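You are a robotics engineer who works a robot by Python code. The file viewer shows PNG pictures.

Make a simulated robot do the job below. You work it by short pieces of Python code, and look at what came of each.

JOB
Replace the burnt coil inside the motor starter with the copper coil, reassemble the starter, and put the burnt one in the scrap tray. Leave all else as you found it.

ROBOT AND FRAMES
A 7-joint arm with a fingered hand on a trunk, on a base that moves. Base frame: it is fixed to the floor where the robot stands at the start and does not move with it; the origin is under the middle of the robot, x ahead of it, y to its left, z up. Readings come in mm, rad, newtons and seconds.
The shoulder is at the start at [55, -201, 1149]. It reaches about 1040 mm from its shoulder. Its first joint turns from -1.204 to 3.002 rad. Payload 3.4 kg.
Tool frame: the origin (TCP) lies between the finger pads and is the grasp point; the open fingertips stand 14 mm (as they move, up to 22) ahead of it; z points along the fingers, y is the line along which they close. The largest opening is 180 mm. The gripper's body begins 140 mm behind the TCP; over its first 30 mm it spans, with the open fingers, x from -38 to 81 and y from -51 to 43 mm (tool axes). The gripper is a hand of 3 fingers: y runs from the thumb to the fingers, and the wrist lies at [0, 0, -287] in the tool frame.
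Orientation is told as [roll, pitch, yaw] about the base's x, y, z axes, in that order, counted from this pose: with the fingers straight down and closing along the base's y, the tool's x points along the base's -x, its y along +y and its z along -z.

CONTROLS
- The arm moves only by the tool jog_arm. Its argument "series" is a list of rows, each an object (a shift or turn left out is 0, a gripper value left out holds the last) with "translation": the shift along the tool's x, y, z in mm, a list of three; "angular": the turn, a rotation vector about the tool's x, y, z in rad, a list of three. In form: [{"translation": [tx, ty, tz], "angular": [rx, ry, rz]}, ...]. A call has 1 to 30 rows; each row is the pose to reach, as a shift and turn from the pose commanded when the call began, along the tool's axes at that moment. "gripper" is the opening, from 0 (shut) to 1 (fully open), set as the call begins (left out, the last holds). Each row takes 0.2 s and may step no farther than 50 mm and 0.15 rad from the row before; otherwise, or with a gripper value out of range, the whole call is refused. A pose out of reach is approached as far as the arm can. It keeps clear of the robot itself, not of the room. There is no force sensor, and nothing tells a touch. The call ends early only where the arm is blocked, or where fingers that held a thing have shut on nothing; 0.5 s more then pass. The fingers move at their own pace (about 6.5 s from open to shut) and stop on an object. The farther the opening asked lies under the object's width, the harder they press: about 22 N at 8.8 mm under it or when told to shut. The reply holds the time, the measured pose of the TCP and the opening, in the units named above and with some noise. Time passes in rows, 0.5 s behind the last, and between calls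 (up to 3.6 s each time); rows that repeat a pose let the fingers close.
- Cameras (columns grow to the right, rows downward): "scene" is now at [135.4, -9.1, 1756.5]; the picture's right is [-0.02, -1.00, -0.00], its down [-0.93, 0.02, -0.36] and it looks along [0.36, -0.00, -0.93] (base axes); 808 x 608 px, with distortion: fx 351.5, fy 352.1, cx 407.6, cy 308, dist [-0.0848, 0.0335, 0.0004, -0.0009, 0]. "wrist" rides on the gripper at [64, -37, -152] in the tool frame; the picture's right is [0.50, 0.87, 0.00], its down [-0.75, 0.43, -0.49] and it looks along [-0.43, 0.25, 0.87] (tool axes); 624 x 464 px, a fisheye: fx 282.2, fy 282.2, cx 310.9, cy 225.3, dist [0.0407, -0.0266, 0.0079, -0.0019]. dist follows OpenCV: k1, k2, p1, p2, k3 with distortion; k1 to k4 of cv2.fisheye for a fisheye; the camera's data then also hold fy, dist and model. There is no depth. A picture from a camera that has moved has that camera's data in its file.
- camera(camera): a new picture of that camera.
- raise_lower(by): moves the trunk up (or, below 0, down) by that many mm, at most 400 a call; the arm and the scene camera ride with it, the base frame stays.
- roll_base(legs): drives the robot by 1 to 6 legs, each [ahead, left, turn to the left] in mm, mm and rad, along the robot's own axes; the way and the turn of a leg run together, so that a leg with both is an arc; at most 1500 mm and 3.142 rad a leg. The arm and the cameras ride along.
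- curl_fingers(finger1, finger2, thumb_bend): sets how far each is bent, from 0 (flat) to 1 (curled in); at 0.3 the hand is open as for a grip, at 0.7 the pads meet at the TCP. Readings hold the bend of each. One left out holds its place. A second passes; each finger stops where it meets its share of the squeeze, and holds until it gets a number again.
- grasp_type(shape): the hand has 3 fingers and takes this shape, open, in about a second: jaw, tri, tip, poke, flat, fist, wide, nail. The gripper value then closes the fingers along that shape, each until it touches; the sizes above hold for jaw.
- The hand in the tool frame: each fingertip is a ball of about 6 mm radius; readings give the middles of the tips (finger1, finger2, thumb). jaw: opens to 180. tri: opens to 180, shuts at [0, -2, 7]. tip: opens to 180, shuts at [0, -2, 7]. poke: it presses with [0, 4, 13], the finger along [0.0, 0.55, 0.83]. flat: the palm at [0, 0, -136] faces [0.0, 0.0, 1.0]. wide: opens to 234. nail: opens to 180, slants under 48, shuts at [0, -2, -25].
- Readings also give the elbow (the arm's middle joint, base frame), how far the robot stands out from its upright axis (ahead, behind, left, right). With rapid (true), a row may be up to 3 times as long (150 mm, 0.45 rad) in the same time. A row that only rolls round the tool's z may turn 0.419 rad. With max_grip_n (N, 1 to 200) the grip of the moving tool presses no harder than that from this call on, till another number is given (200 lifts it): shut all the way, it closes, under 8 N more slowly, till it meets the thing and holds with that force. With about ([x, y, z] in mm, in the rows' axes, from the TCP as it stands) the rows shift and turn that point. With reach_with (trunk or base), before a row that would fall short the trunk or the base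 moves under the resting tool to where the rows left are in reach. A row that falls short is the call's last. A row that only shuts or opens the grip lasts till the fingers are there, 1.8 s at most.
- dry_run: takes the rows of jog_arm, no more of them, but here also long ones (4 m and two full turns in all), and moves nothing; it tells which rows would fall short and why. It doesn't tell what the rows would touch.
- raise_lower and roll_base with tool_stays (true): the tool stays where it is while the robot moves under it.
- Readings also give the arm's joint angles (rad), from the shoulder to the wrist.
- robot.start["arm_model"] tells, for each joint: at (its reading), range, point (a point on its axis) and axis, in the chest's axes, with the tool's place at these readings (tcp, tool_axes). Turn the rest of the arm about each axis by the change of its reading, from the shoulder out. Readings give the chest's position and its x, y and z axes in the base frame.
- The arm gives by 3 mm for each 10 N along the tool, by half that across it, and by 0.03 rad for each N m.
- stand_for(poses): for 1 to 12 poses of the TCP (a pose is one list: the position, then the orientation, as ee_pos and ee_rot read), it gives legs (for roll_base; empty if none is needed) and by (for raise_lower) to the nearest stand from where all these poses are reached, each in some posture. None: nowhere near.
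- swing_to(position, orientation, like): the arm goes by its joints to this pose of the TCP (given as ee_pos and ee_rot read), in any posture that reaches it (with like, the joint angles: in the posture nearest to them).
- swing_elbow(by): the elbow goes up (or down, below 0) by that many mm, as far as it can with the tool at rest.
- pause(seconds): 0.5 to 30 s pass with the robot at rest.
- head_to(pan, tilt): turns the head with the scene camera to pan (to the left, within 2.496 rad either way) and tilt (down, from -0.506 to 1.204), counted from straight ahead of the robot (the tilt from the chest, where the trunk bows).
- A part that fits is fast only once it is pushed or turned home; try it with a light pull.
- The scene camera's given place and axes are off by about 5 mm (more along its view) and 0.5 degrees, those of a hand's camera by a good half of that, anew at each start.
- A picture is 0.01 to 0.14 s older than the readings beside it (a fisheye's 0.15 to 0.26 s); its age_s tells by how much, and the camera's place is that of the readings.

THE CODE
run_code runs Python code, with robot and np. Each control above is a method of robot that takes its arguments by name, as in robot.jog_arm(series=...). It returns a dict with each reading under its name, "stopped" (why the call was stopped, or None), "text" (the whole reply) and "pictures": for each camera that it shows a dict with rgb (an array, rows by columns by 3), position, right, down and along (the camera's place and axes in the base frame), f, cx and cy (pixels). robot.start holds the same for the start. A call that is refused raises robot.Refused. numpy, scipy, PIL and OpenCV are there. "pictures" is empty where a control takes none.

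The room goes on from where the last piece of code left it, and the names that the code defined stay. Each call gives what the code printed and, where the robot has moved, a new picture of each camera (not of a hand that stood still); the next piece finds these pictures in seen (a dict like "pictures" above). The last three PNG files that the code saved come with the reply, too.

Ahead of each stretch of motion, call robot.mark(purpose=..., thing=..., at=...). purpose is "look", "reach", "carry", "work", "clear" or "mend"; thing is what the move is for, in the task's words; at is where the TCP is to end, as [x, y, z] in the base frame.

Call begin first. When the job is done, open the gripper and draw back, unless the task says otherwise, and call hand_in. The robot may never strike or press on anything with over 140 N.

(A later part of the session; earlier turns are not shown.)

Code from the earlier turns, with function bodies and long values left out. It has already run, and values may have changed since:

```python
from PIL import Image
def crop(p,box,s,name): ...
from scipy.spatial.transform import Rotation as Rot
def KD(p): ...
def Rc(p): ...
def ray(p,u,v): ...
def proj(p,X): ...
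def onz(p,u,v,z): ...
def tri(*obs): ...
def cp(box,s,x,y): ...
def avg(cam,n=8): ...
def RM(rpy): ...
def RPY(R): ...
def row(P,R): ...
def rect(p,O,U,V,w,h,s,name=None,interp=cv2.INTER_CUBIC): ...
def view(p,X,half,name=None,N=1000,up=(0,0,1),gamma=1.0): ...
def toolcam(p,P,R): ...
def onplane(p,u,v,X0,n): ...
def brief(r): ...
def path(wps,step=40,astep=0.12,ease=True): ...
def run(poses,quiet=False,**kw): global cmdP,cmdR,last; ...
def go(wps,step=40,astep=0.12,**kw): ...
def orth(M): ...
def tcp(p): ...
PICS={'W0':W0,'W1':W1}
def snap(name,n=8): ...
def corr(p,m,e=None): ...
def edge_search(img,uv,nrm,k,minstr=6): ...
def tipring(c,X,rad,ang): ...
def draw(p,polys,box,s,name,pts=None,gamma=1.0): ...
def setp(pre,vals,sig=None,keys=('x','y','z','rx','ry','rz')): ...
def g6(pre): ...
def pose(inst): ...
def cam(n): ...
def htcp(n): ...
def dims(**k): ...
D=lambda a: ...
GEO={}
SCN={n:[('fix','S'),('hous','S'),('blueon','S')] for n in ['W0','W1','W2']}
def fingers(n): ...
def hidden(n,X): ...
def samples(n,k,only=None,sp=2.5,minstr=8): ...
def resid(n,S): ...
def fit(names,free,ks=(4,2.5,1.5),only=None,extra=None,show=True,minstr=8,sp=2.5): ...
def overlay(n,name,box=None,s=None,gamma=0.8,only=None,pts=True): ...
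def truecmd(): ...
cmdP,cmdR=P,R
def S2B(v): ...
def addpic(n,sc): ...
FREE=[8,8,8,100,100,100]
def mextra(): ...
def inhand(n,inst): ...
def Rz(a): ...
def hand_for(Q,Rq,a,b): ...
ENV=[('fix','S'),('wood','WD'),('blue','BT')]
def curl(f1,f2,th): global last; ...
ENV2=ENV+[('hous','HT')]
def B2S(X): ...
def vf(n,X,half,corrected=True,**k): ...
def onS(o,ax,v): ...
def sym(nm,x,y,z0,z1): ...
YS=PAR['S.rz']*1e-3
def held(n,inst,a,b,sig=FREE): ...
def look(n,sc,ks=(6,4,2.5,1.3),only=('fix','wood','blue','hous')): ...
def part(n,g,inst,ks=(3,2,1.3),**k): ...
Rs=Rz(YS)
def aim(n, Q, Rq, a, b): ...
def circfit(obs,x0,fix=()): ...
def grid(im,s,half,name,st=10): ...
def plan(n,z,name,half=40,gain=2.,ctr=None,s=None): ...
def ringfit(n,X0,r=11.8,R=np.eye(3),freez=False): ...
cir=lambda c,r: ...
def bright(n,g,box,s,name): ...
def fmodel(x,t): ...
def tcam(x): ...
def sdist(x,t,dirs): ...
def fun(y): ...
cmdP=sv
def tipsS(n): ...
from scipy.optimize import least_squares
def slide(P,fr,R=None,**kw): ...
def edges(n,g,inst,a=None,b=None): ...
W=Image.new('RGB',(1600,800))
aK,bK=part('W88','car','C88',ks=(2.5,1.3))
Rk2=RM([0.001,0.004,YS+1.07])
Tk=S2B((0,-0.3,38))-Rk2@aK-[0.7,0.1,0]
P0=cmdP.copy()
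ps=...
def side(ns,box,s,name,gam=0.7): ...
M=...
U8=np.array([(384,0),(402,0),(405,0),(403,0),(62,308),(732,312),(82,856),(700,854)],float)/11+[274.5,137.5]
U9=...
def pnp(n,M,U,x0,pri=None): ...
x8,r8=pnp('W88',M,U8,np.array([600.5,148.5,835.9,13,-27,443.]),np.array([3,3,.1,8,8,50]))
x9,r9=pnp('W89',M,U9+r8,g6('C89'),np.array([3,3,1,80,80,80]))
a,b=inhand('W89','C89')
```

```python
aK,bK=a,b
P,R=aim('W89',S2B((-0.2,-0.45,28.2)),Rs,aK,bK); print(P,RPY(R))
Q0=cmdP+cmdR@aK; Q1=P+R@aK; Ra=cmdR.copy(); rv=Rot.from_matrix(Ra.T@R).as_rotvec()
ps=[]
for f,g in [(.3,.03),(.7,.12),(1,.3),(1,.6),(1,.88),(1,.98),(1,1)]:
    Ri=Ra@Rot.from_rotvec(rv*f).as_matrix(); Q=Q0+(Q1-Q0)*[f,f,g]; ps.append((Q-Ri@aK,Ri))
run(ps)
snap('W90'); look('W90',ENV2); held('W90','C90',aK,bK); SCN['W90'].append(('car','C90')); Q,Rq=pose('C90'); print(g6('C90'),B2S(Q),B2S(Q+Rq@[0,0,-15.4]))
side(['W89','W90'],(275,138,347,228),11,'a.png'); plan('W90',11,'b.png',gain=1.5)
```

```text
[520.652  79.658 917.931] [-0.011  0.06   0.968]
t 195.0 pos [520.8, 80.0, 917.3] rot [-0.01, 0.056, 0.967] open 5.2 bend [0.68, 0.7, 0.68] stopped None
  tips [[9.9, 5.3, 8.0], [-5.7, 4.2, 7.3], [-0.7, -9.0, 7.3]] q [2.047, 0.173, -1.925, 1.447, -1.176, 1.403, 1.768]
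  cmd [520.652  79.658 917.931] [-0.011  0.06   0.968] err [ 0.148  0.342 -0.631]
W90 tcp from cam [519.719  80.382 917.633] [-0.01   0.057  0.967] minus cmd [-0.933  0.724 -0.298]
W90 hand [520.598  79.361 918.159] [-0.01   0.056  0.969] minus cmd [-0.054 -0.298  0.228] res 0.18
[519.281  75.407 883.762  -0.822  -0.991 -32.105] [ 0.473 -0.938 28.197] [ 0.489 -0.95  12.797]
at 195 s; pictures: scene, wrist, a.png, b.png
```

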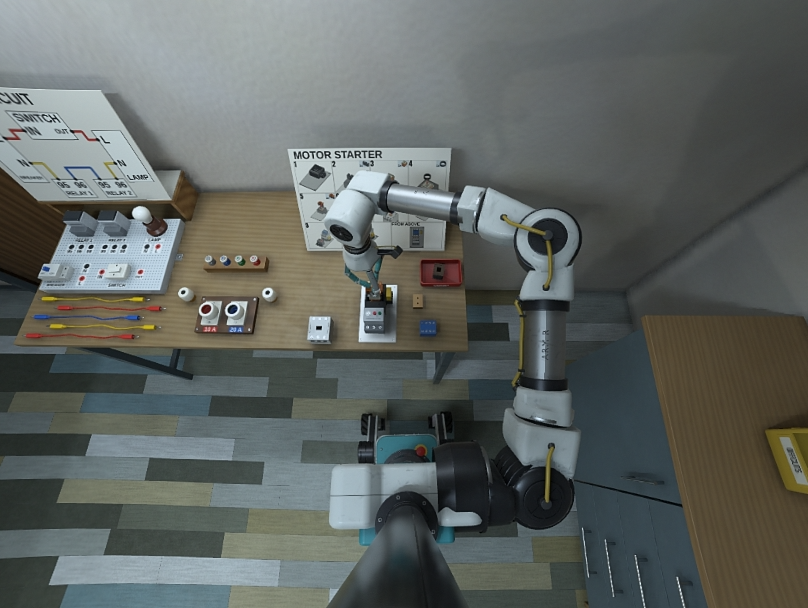

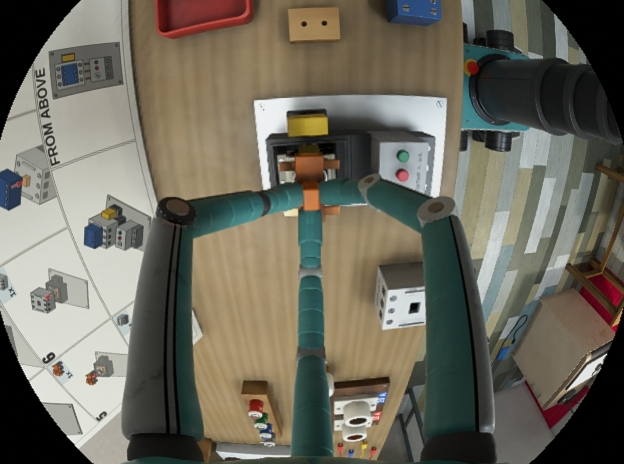

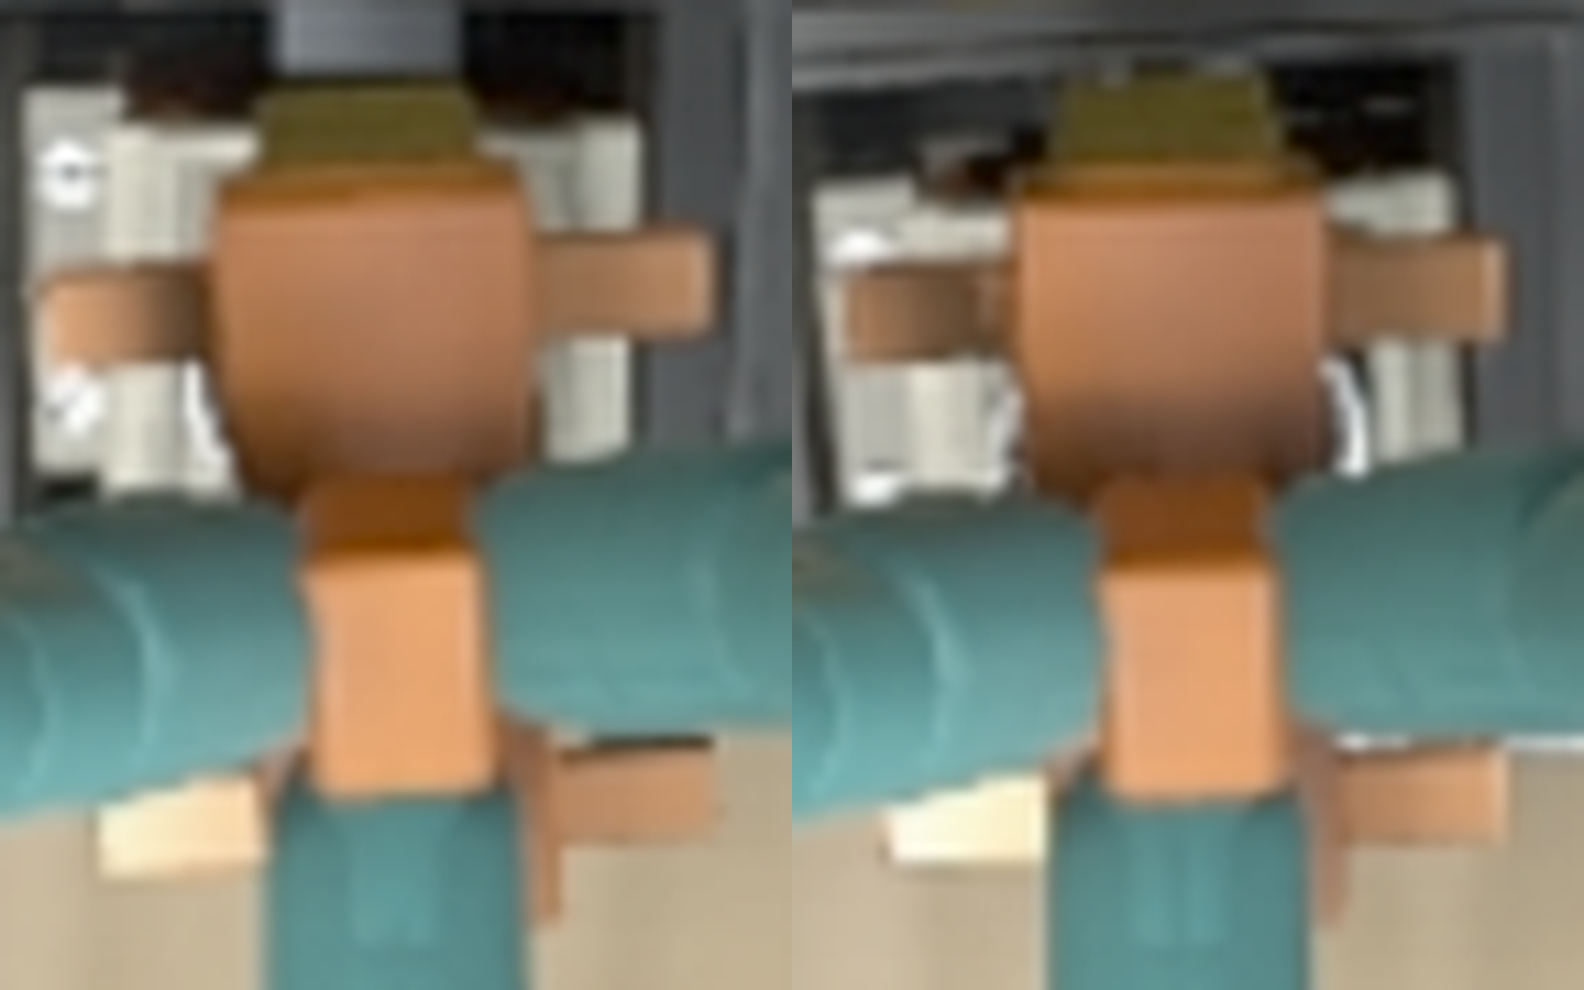

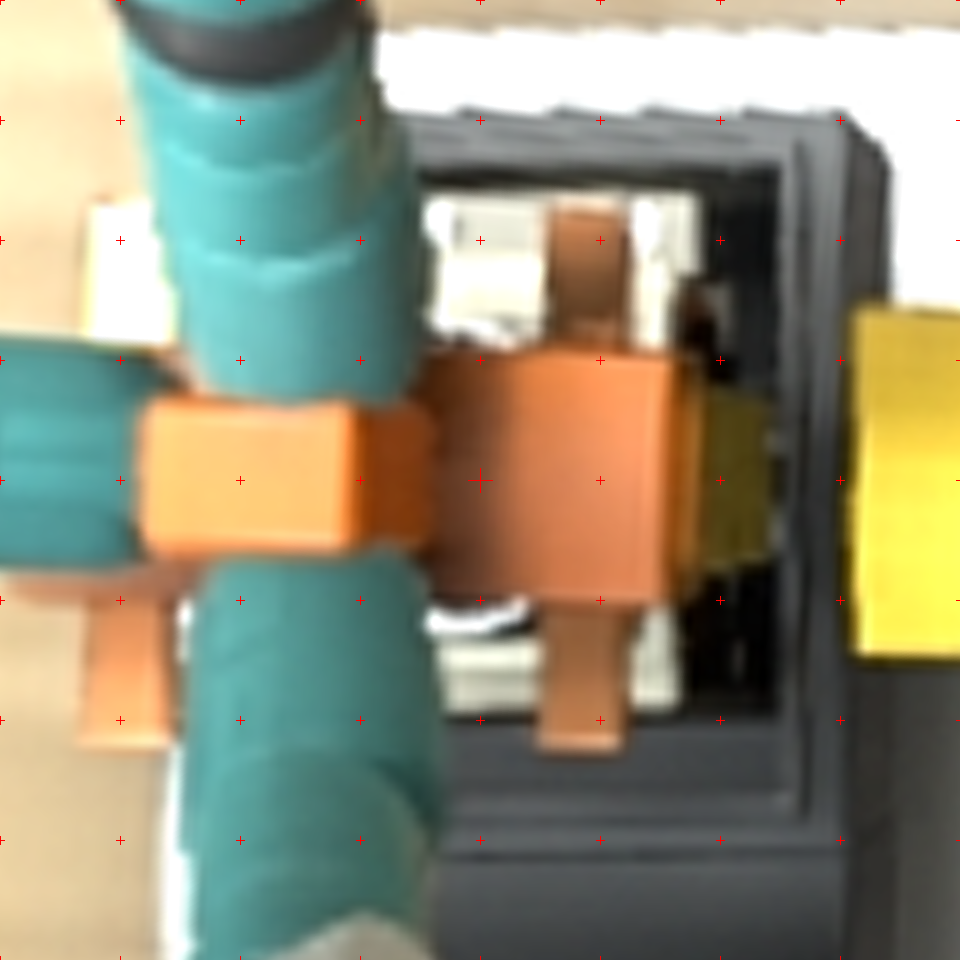

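```python
R=Rz(0.011)@cmdR; P=cmdP+Rs@[-0.5,1.1,0]
run([(P,R),(P+[0,0,-1],R),(P+[0,0,-2.5],R),(P+[0,0,-4],R),(P+[0,0,-5.3],R),(P+[0,0,-5.9],R),(P+[0,0,-6],R)])
snap('W91'); look('W91',ENV2); held('W91','C91',aK,bK); SCN['W91'].append(('car','C91')); Q,Rq=pose('C91'); print(g6('C91'),B2S(Q),B2S(Q+Rq@[0,0,-15.4]))
side(['W90','W91'],(275,138,347,228),11,'a.png'); plan('W91',7,'b.png',gain=1.5)
```

```text
t 196.5 pos [520.9, 80.4, 911.9] rot [-0.01, 0.056, 0.976] open 5.9 bend [0.68, 0.7, 0.68] stopped None
  tips [[8.7, 4.1, 7.2], [-5.7, 4.2, 7.3], [-0.7, -9.0, 7.3]] q [2.037, 0.171, -1.929, 1.445, -1.183, 1.395, 1.761]
  cmd [520.19   80.775 911.931] [-0.011  0.06   0.979] err [ 0.71  -0.375 -0.031]
W91 tcp from cam [520.318  81.805 911.465] [-0.01   0.055  0.975] minus cmd [ 0.128  1.03  -0.466]
W91 hand [520.887  80.555 911.359] [-0.01   0.054  0.977] minus cmd [ 0.697 -0.219 -0.572] res 0.18
[519.637  76.633 876.956   0.414  -1.955 -23.535] [ 0.788  0.3   21.391] [0.817 0.307 5.991]
at 197 s; pictures: scene, wrist, a.png, b.png
```

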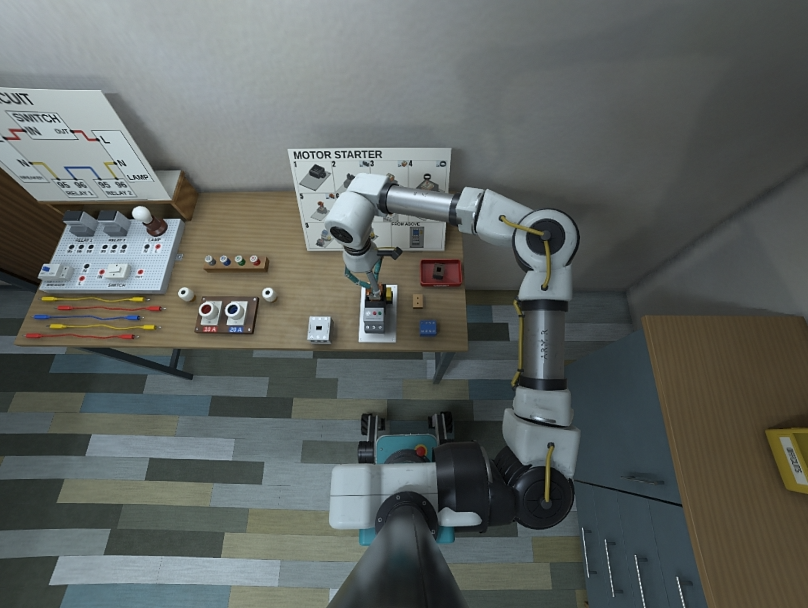

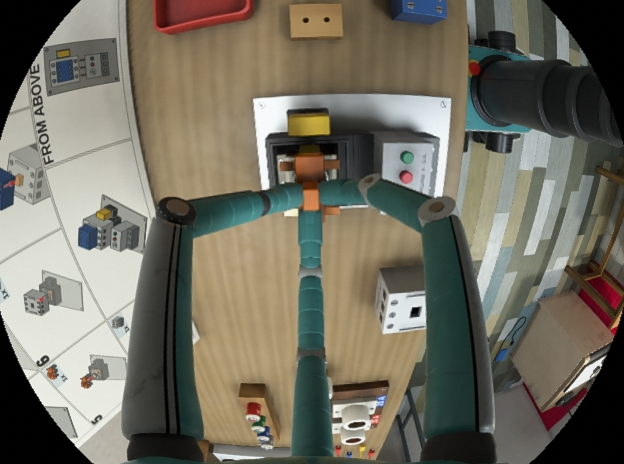

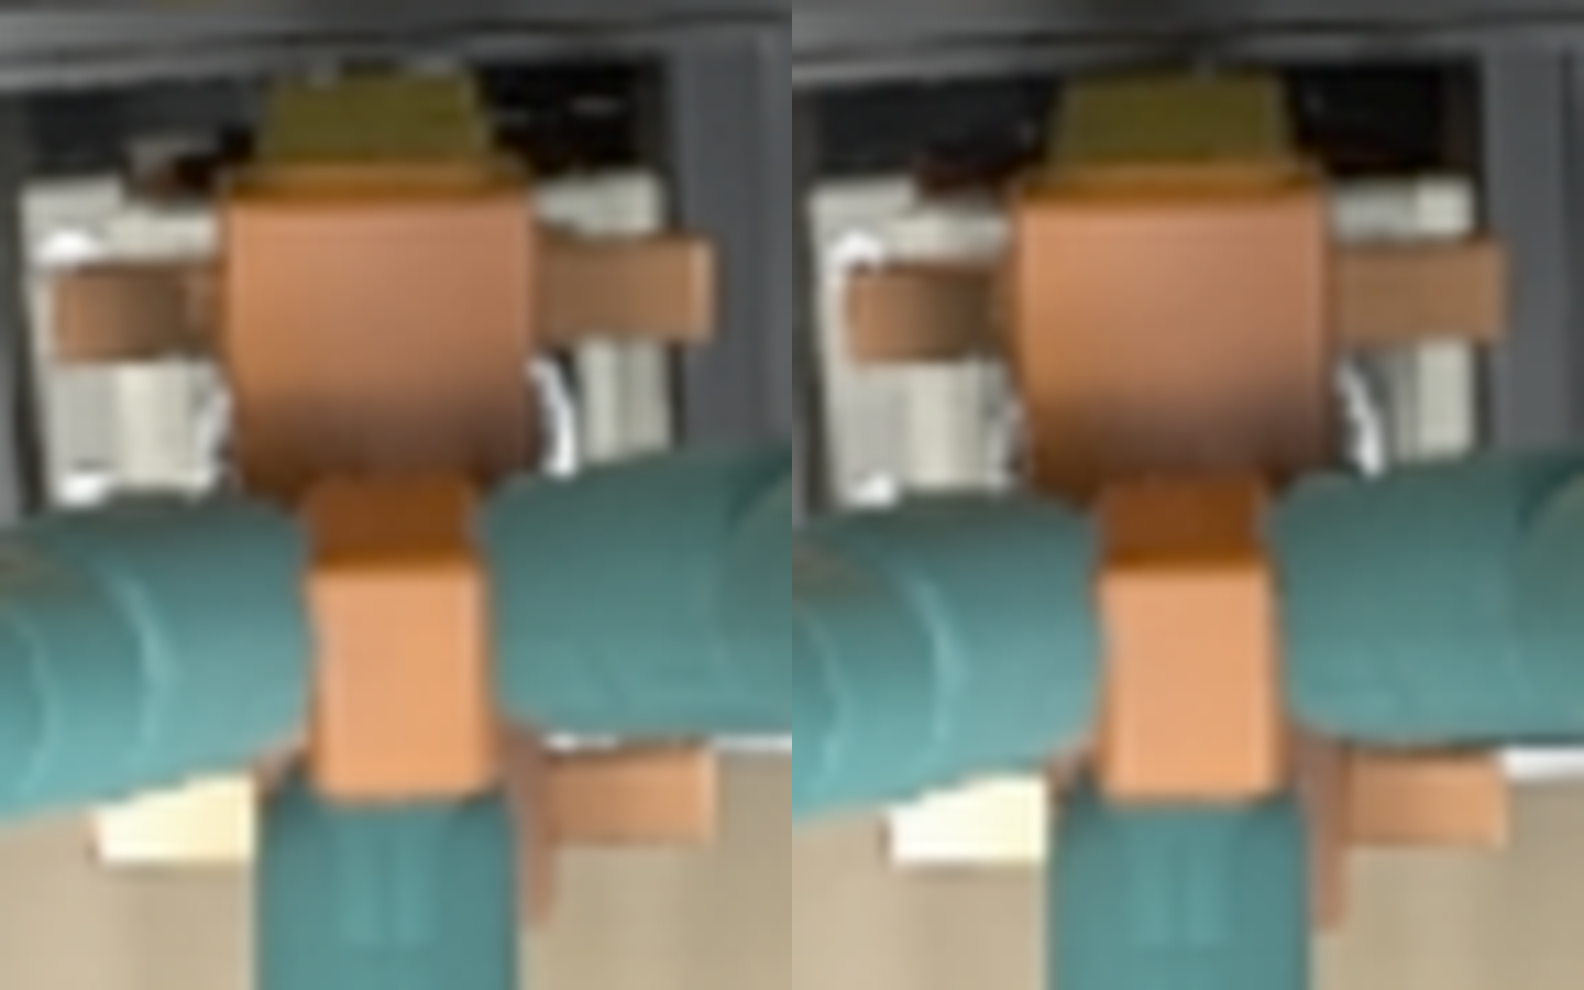

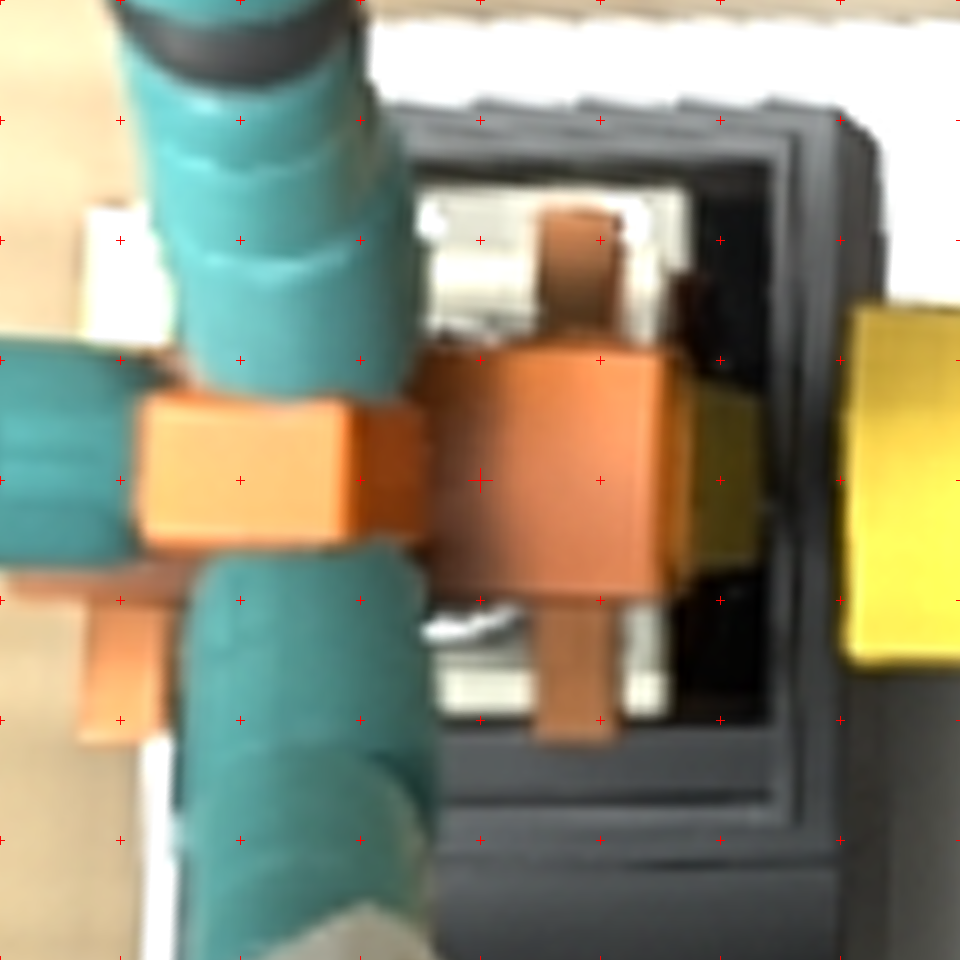

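```python
slide(cmdP+Rs@[-0.7,0.25,-2.1],[.5,1,1])
robot.mark(purpose='clear',thing='contact carrier',at=(cmdP+[0,0,30]).round(1).tolist())
run([(cmdP,cmdR)],gripper=0.2)
snap('W92'); look('W92',ENV2); setp('C92',g6('C0'),FREE); part('W92','car','C92'); Q,Rq=pose('C92'); print(B2S(Q),B2S(Q+Rq@[0,0,34.2]))
overlay('W92','a.png',only=('car',))
```

```text
t 197.6 pos [520.6, 80.9, 910.5] rot [-0.01, 0.056, 0.976] open 6.0 bend [0.68, 0.7, 0.68] stopped None
  tips [[8.7, 4.1, 7.2], [-5.7, 4.2, 7.3], [-0.7, -9.0, 7.3]] q [2.035, 0.171, -1.93, 1.449, -1.187, 1.393, 1.765]
  cmd [519.499  81.048 909.831] [-0.011  0.06   0.979] err [ 1.101 -0.148  0.669]
t 198.9 pos [520.6, 81.1, 910.5] rot [-0.01, 0.056, 0.976] open 34.6 bend [0.62, 0.62, 0.62] stopped None
  tips [[21.0, 11.6, 8.3], [-20.1, 11.9, 7.2], [0.3, -24.6, 6.6]] q [2.035, 0.169, -1.93, 1.447, -1.185, 1.393, 1.765]
  cmd [519.499  81.048 909.831] [-0.011  0.06   0.979] err [1.101 0.052 0.669]
W92 tcp from cam [519.05   81.558 909.917] [-0.01   0.057  0.974] minus cmd [-0.449  0.51   0.086]
W92 hand [520.372  81.116 909.149] [-0.01   0.056  0.977] minus cmd [ 0.874  0.068 -0.682] res 0.21
{'W92': (356, 0.28)}
C92 x=519.00(0.18) y=76.97(0.17) z=873.88(0.45) rx=5.28(5.08) ry=5.07(9.03) rz=-29.98(3.69)
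in hand W92 C92 [ 2.219 -0.828 35.455] [ 0.058 -0.016 -1.007]
[ 0.139  0.619 18.319] [ 0.318  0.445 52.518]
at 199 s; pictures: scene, wrist, a.png
```

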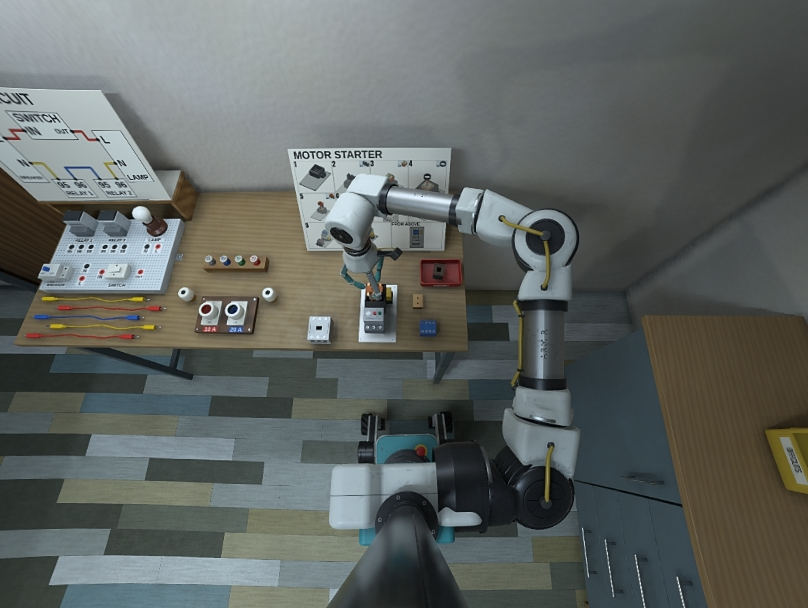

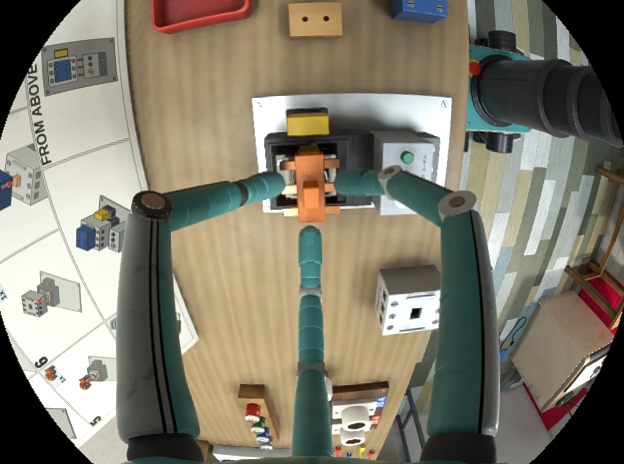

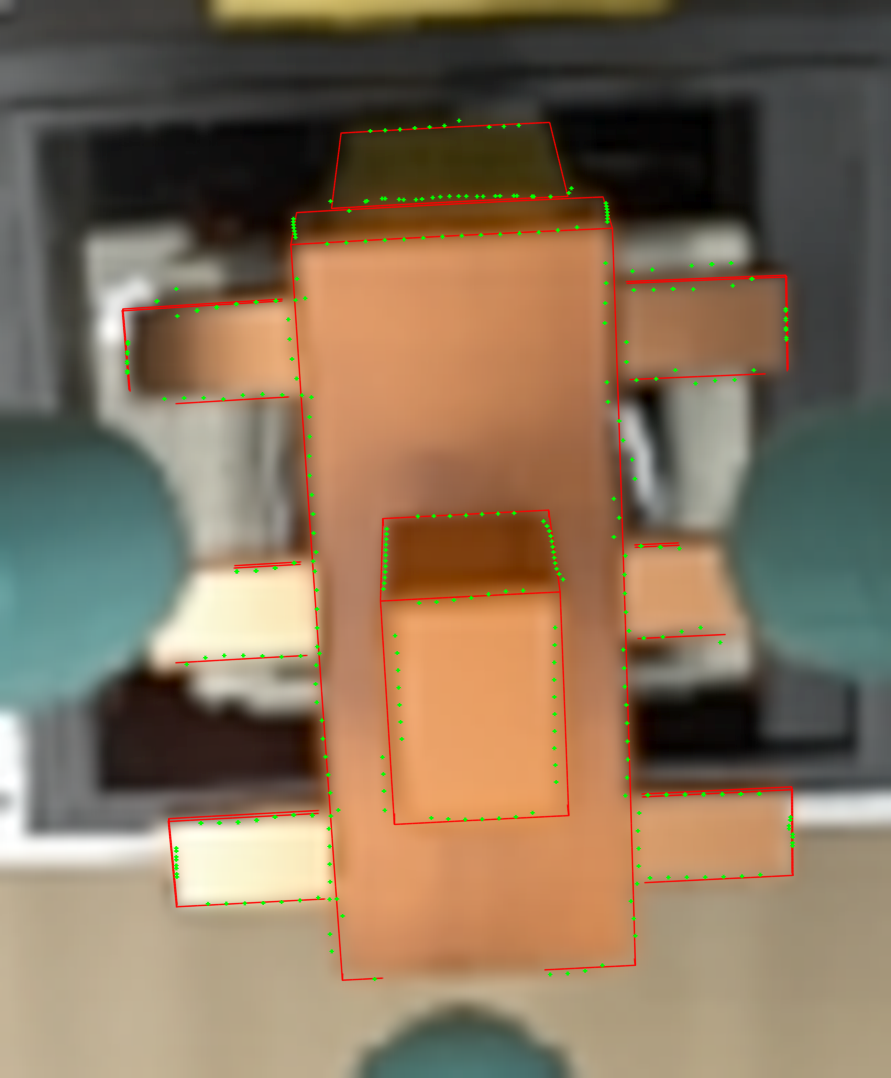

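```python
ns=[n for n in PICS if n[0]=='W' and n[1:].isdigit() and int(n[1:])<15]; print([(n,PICS[n]['r'].get('time')) for n in ns])
W=Image.new('RGB',(1620,1080))
for i,n in enumerate(['W8','W9','W10','W11','W12','W13']): W.paste(Image.fromarray(np.clip(PICS[n]['rgb']*1.1,0,255).astype(np.uint8)).crop((180,80,380,280)).resize((540,540),Image.LANCZOS),(540*(i%3),540*(i//3)))
W.save('b.png')
for g in GEO['hous'](): print(g[0],np.round(g[1],1),np.round(g[2],1))
for g in GEO['blue'](): print(g[0],np.round(g[1],1),np.round(g[2],1))
for g in GEO['rim'](): print(g[0],np.round(g[1],1),np.round(g[2],1))
for g in GEO['fix'](): print(g[0],np.round(g[1],1),np.round(g[2],1))
for n in ns:
    for g,inst in SCN.get(n,[]):
        if g=='hous': inhand(n,inst)
print(g6('HT'),g6('S'))
```

```text
Traceback (most recent call last):
  File "code119", line 2, in <module>
    ns=[n for n in PICS if n[0]=='W' and n[1:].isdigit() and int(n[1:])<15]; print([(n,PICS[n]['r'].get('time')) for n in ns])
                                                                                       ~~~~~~~^^^^^
KeyError: 'r'
at 199 s; pictures: none, as the robot has not moved
```

```python
print([(n,PICS[n].get('r',{}).get('time')) for n in ns])
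W=Image.new('RGB',(1620,1080))
for i,n in enumerate(ns[-7:-1]): W.paste(Image.fromarray(np.clip(PICS[n]['rgb']*1.1,0,255).astype(np.uint8)).crop((180,80,380,280)).resize((540,540),Image.LANCZOS),(540*(i%3),540*(i//3)))
W.save('b.png')
for G in ('hous','blue','rim','fix'):
    for g in GEO[G](): print(g[0],np.round(g[1],1),np.round(g[2],1))
for n in ns:
    for g,inst in SCN.get(n,[]):
        if g=='hous': inhand(n,inst)
print(g6('HT'),g6('S'))
```

```text
[('W0', None), ('W1', 2.6), ('W2', 5.2), ('W3', 6.4), ('W4', 8.0), ('W5', 10.3), ('W6', 13.0), ('W7', 16.1), ('W8', 18.3), ('W9', 19.5), ('W10', 21.0), ('W11', 22.9), ('W12', 26.5), ('W13', 27.4), ('W14', 29.8)]
hous [-32.8 -28.7   0. ] [32.8 28.7 45. ]
blue [-18.6 -21.6   0. ] [18.6 21.6 30. ]
_rimin [-26.9 -23.4   3.9] [26.9 23.4  3.9]
plate [-129.5  -59.4  -32.2] [ 44.6  44.5 -32.2]
relay [-87.1 -26.7 -32.2] [-49.4  26.7  24.4]
relay2 [-105.1  -26.7  -32.2] [-87.1  26.7  -1.8]
base [-49.4 -28.7 -32.2] [32.8 28.7  0. ]
yel [-13.6 -44.8 -11.6] [ 13.6 -32.3  18.1]
sock [-15.7 -47.8 -32.2] [ 15.7 -28.7 -11.6]
in hand W0 S [-115.682  260.732  100.428] [-0.001 -0.002 -0.034]
in hand W1 S [-51.239  55.669 126.836] [-0.002 -0.003 -0.035]
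in hand W2 S [ -4.259   2.692 105.073] [-0.002 -0.003 -0.035]
in hand W3 S [-1.442  2.46  68.773] [-0.003 -0.004  0.001]
in hand W4 S [-1.55   2.578 67.376] [-0.004 -0.004  0.003]
in hand W5 S [-1.246  2.839 96.482] [-0.003 -0.003  0.002]
in hand W6 S [-93.32  158.344  -4.569] [-0.062 -0.004  0.004]
in hand W7 S [-94.911 157.978  38.672] [-0.064 -0.006  0.   ]
in hand W8 S [ -4.18  -20.95   88.369] [ 0.001 -0.006  0.003]
in hand W9 S [ -2.046 -22.731  39.356] [-0.002 -0.003  0.003]
in hand W10 H10 [ -0.35  -21.486  37.823] [-0.    -0.001  0.004]
in hand W11 H11 [ -0.502 -19.449  39.077] [-0.008 -0.001  0.001]
in hand W12 H12 [ -1.902 -18.739  40.319] [-0.015 -0.001 -0.003]
in hand W13 H13 [ -1.898 -18.745  40.281] [-0.015 -0.002 -0.002]
in hand W14 HT [ -1.624 -18.001  84.491] [-0.013 -0.004 -0.001]
[420.941 227.112 819.708   0.093   0.151 -37.345] [518.839  76.361 855.565  -1.161  -0.227 -34.123]
at 199 s; pictures: b.png
```

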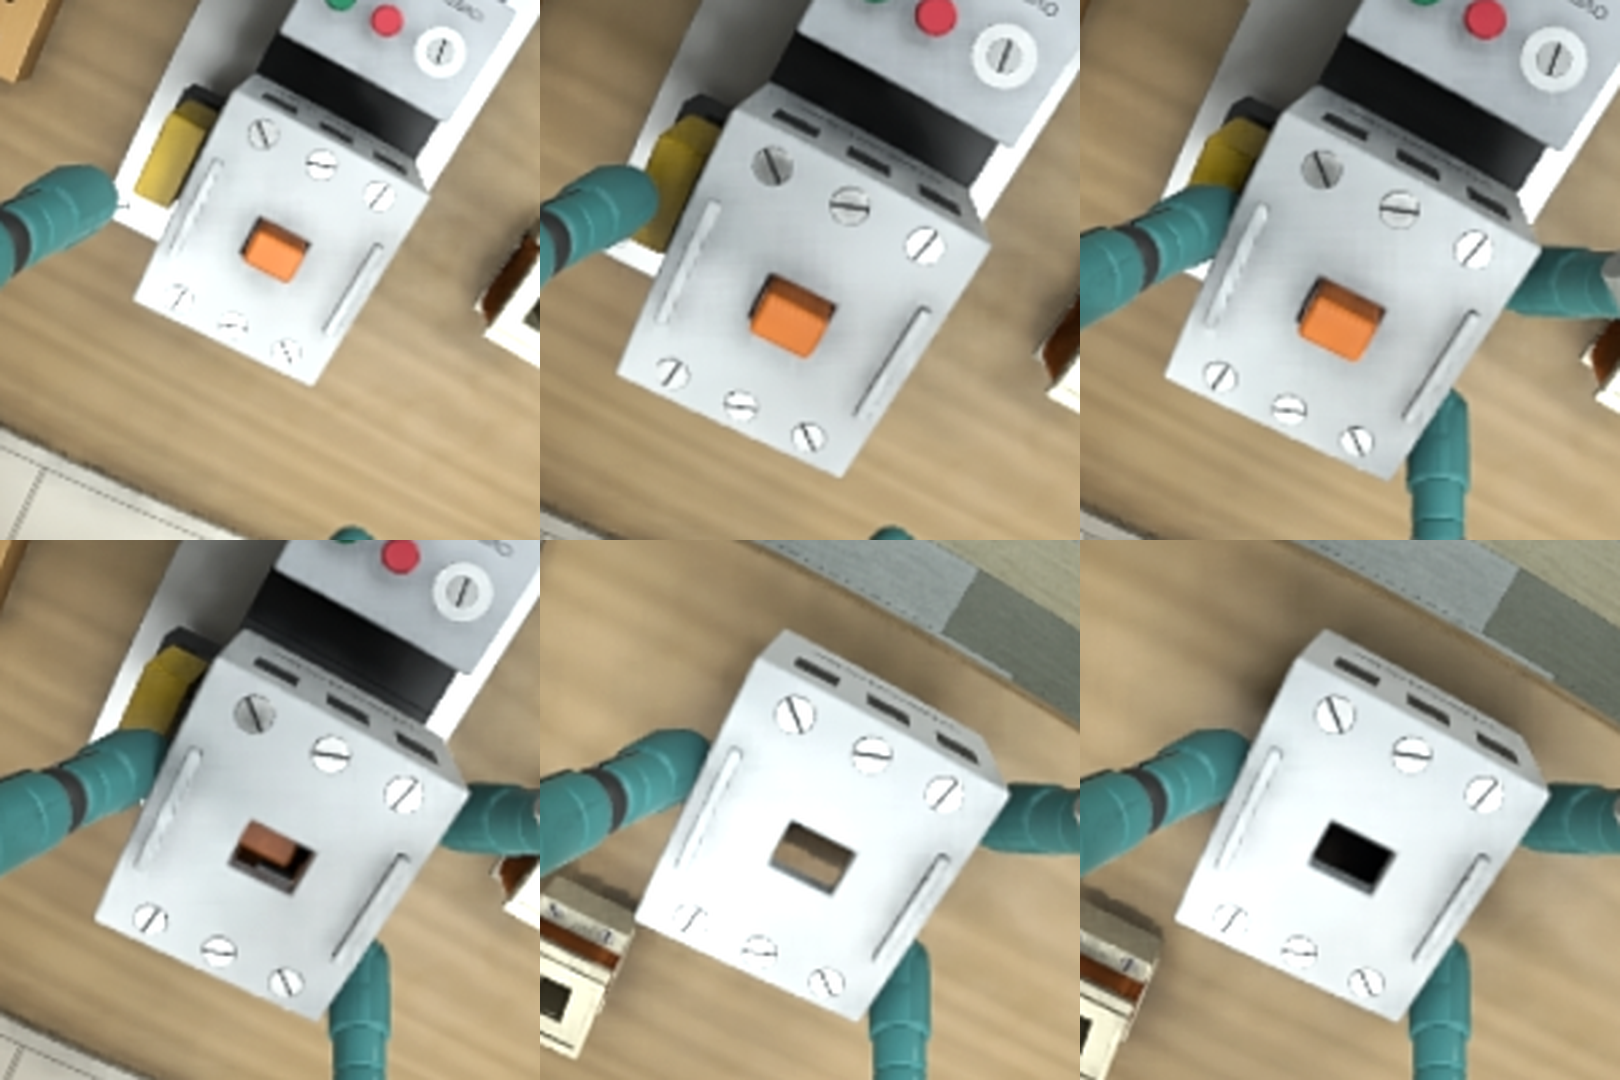

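```python
Rh0=RM([0.0,0.0,-0.037]); aH=np.array([0,-19.8,41.])
Th=g6('HT')[:3]-Rh0@aH
robot.mark(purpose='reach',thing='starter cover',at=Th.round(1).tolist())
P0=cmdP.copy()
ps=path([(P0+[0,1,22],None),(P0*.8+Th*.2+[0,0,38],Rz(-0.25)@cmdR),(Th+[8,-12,50],Rh0),(Th+[0,0,31],None)],18,0.1)+[(Th+[0,0,28.4],Rh0),(Th+[0,0,28],Rh0)]
print(len(ps)); run(ps,gripper=0.6,max_grip_n=200)
snap('W93'); look('W93',ENV2); inhand('W93','HT')
overlay('W93','a.png',box=(0,0,624,464),s=2)
```

```text
16
t 202.6 pos [420.7, 248.3, 888.0] rot [0.001, 0.004, -0.039] open 108.6 bend [0.46, 0.46, 0.46] stopped None
  tips [[52.2, 29.6, 6.8], [-52.1, 29.7, 8.2], [0.2, -60.0, 7.9]] q [2.112, -0.216, -1.991, 1.374, -1.023, 1.199, 3.0]
  cmd [421.673 246.899 888.708] [ 0.     0.    -0.037] err [-0.973  1.401 -0.708]
W93 tcp from cam [419.732 249.514 887.813] [ 0.001  0.004 -0.039] minus cmd [-1.941  2.615 -0.895]
W93 hand [420.277 248.004 887.801] [ 0.001  0.004 -0.037] minus cmd [-1.396  1.105 -0.907] res 0.12
in hand W93 HT [ -1.683 -20.92   68.067] [-0.001 -0.004 -0.   ]
at 203 s; pictures: scene, wrist, a.png
```

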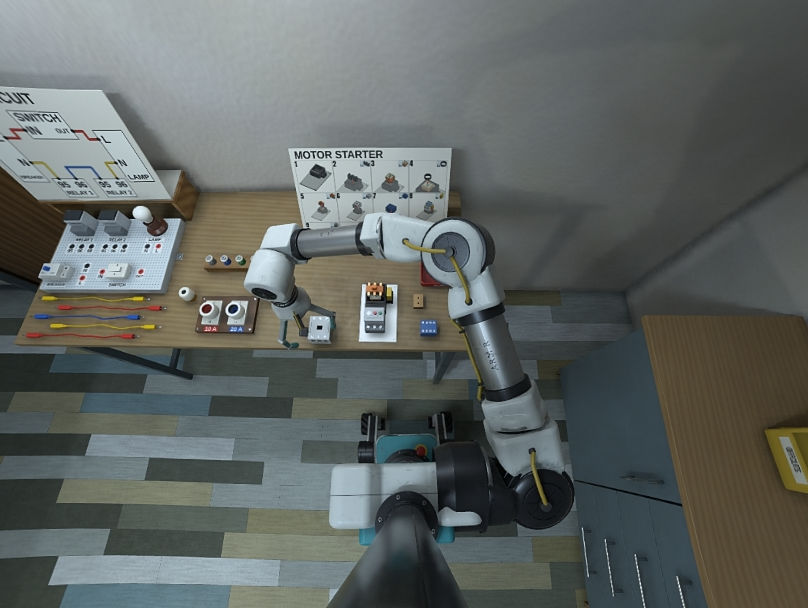

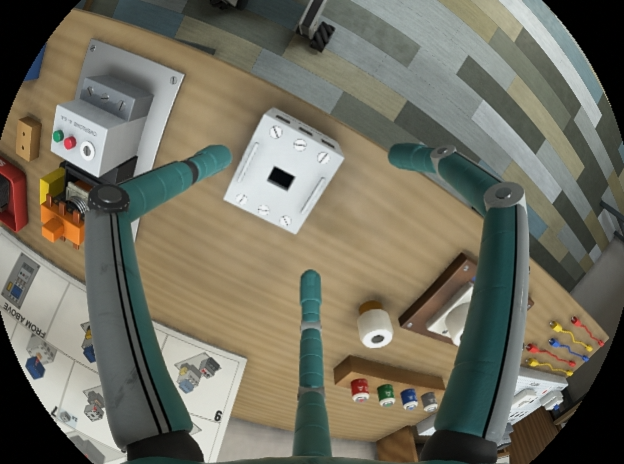

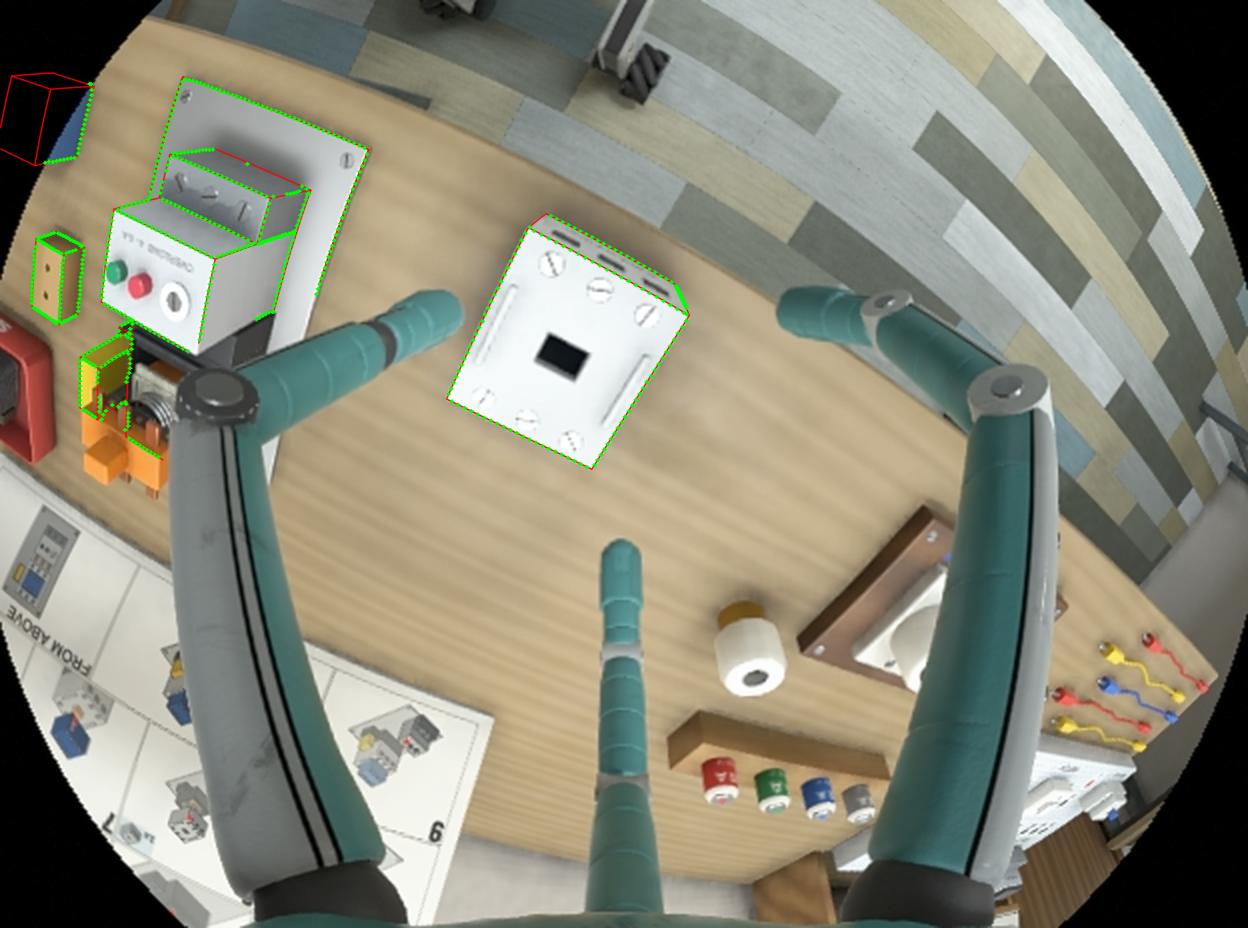

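```python
slide((423.1,245.9,861.3),[.15,.45,.75,.94,1],R=RM([0,-0.003,-0.036]))
curl(0.585,0.585,0.465)
curl(0.68,0.68,0.6)
snap('W94'); look('W94',ENV); setp('H94',g6('HT'),FREE); a,b=part('W94','hous','H94',ks=(5,3,1.3))
overlay('W94','a.png',box=(180,80,380,280),only=('hous',))
```

```text
t 204.0 pos [424.2, 245.6, 861.6] rot [0.0, -0.003, -0.038] open 108.6 bend [0.46, 0.46, 0.46] stopped None
  tips [[52.2, 29.6, 6.8], [-52.1, 29.7, 8.2], [0.2, -60.0, 7.9]] q [2.079, -0.225, -2.025, 1.377, -1.052, 1.157, 3.011]
  cmd [423.1 245.9 861.3] [-0.    -0.003 -0.036] err [ 1.1 -0.3  0.3]
t 204.9 pos [424.2, 245.6, 861.5] rot [0.0, -0.003, -0.038] open 67.4 bend [0.58, 0.58, 0.46] stopped None
  tips [[29.5, 17.1, 6.9], [-29.5, 16.4, 8.0], [0.2, -60.0, 7.9]] q [2.079, -0.225, -2.025, 1.377, -1.052, 1.157, 3.011]
t 206.0 pos [424.1, 245.7, 862.8] rot [0.002, -0.003, -0.038] open 54.6 bend [0.6, 0.6, 0.52] stopped None
  tips [[23.9, 17.4, 9.5], [-23.5, 17.0, 10.0], [0.1, -49.6, 7.7]] q [2.079, -0.223, -2.023, 1.377, -1.052, 1.159, 3.011]
W94 tcp from cam [423.6   246.144 860.87 ] [ 0.001 -0.002 -0.039] minus cmd [ 0.5    0.244 -0.43 ]
W94 hand [423.85  245.668 861.401] [ 0.002 -0.002 -0.038] minus cmd [ 0.75  -0.232  0.101] res 0.14
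{'W94': (281, 0.08)}
H94 x=420.87(0.10) y=229.06(0.26) z=820.14(0.18) rx=-23.72(6.38) ry=5.83(2.24) rz=-36.54(2.19)
in hand W94 H94 [  2.424 -16.78   41.225] [-0.025  0.007  0.001]
at 206 s; pictures: scene, wrist, a.png
```

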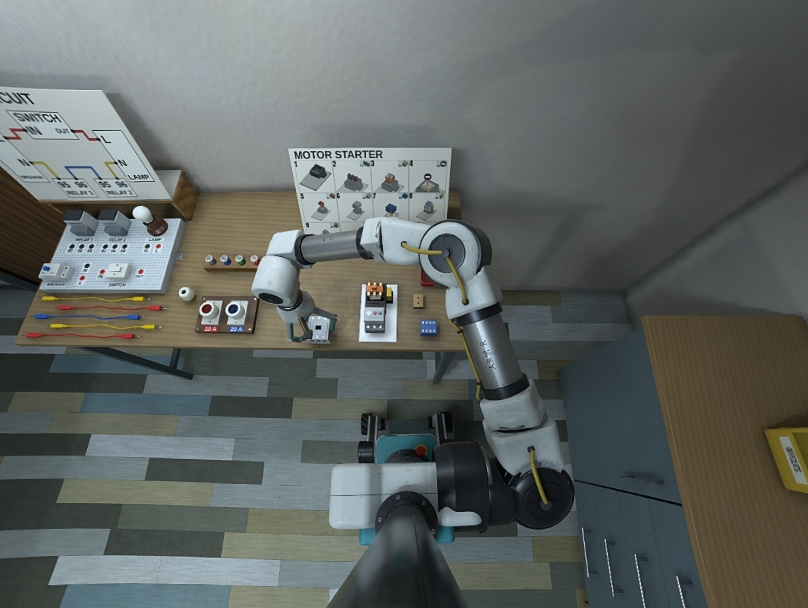

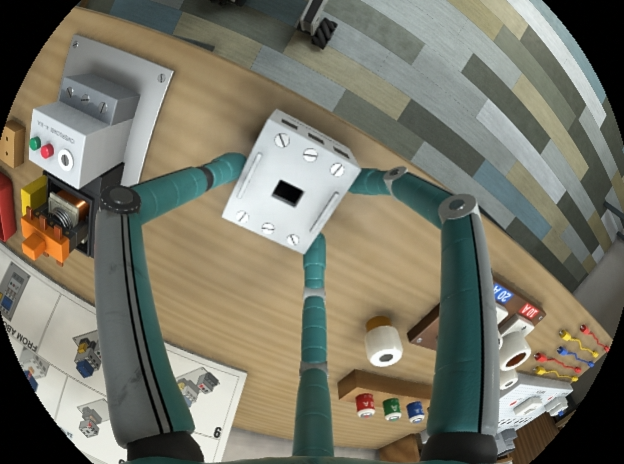

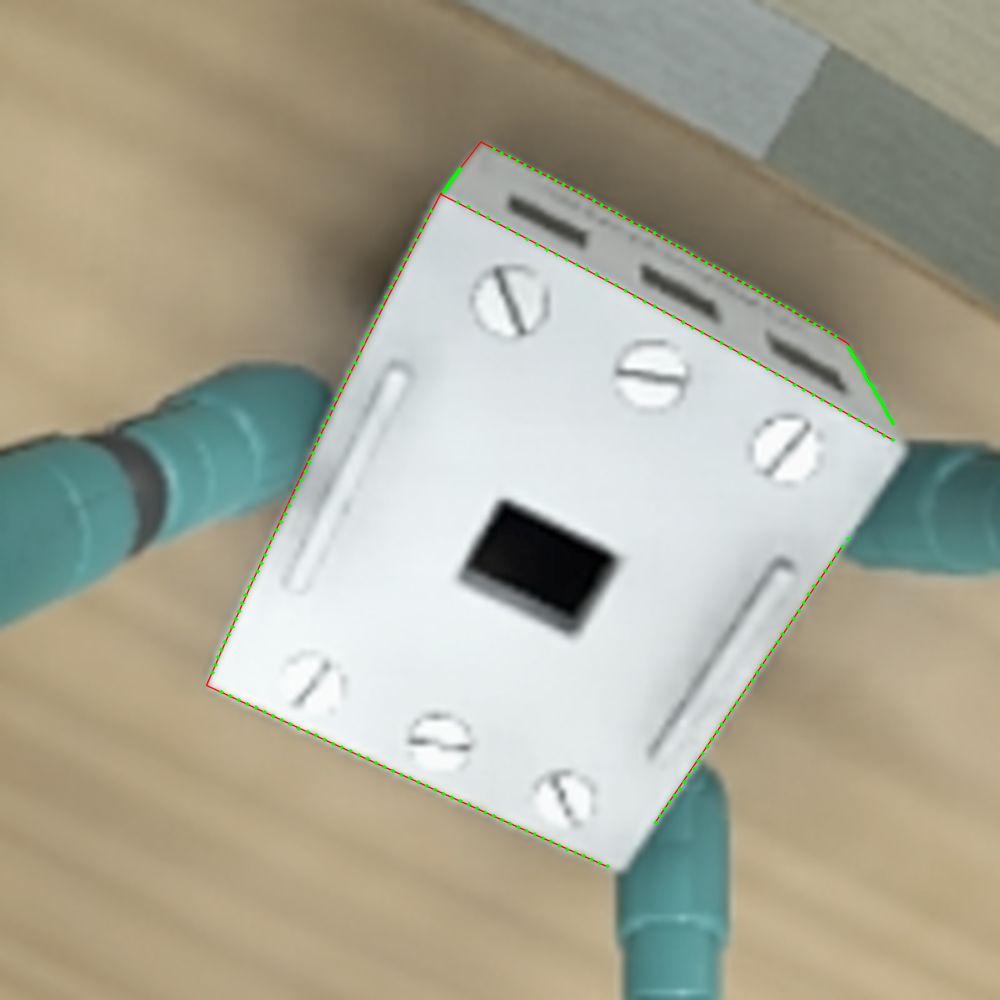

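```python
aH,bH=a,b
Pt,Rt=hand_for(S2B((0,0,43)),Rs,aH,bH); print(Pt,RPY(Rt))
robot.mark(purpose='carry',thing='starter cover',at=(Pt-[0,0,43]).round(1).tolist())
P0=cmdP.copy()
ps=[(P0+[0,0,3],cmdR)]+path([(P0+[0,0,30],None),(P0+[10,-15,75],None),(P0*.55+Pt*.45+[0,0,68],Rt),(Pt+[-10,15,25],None),(Pt+[0,0,16],None),(Pt+[0,0,2],None)],16,0.09)+[(Pt+[0,0,.3],Rt),(Pt,Rt)]
print(len(ps)); run(ps)
snap('W95'); look('W95',ENV+[('car','C92')],only=('fix','wood','blue')); held('W95','H95',aH,bH); a,b=part('W95','hous','H95',ks=(5,3,1.3)); look('W95',SCN['W95'],only=('fix','wood','blue')); a,b=part('W95','hous','H95'); print(B2S(pose('H95')[0]))
overlay('W95','a.png',box=(120,20,440,280))
```

```text
[521.541  91.996 940.221] [ 0.026 -0.007 -0.036]
21
t 210.6 pos [522.1, 92.4, 941.4] rot [0.026, -0.006, -0.036] open 54.7 bend [0.59, 0.6, 0.52] stopped None
  tips [[23.2, 17.5, 11.2], [-22.6, 16.4, 11.4], [0.1, -49.6, 7.7]] q [2.15, 0.185, -2.004, 1.489, -1.072, 1.278, 2.745]
  cmd [521.541  91.996 940.221] [ 0.026 -0.007 -0.036] err [0.559 0.404 1.179]
W95 tcp from cam [521.938  92.518 940.018] [ 0.027 -0.007 -0.038] minus cmd [ 0.398  0.522 -0.203]
W95 hand [521.823  92.862 940.427] [ 0.026 -0.007 -0.038] minus cmd [0.282 0.866 0.206] res 0.09
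{'W95': (280, 0.1)}
H95 x=519.14(0.11) y=77.14(0.27) z=898.23(0.19) rx=-10.73(6.62) ry=-3.10(2.34) rz=-32.62(2.22)
in hand W95 H95 [  2.401 -16.887  41.758] [-0.036  0.004  0.005]
W95 hand [521.829  92.839 940.463] [ 0.026 -0.007 -0.038] minus cmd [0.288 0.843 0.241] res 0.08
{'W95': (280, 0.1)}
H95 x=519.15(0.11) y=77.13(0.27) z=898.27(0.19) rx=-10.61(6.62) ry=-3.17(2.35) rz=-32.73(2.22)
in hand W95 H95 [  2.401 -16.886  41.759] [-0.036  0.004  0.005]
[ 0.28   0.776 42.7  ]
at 211 s; pictures: scene, wrist, a.png
```

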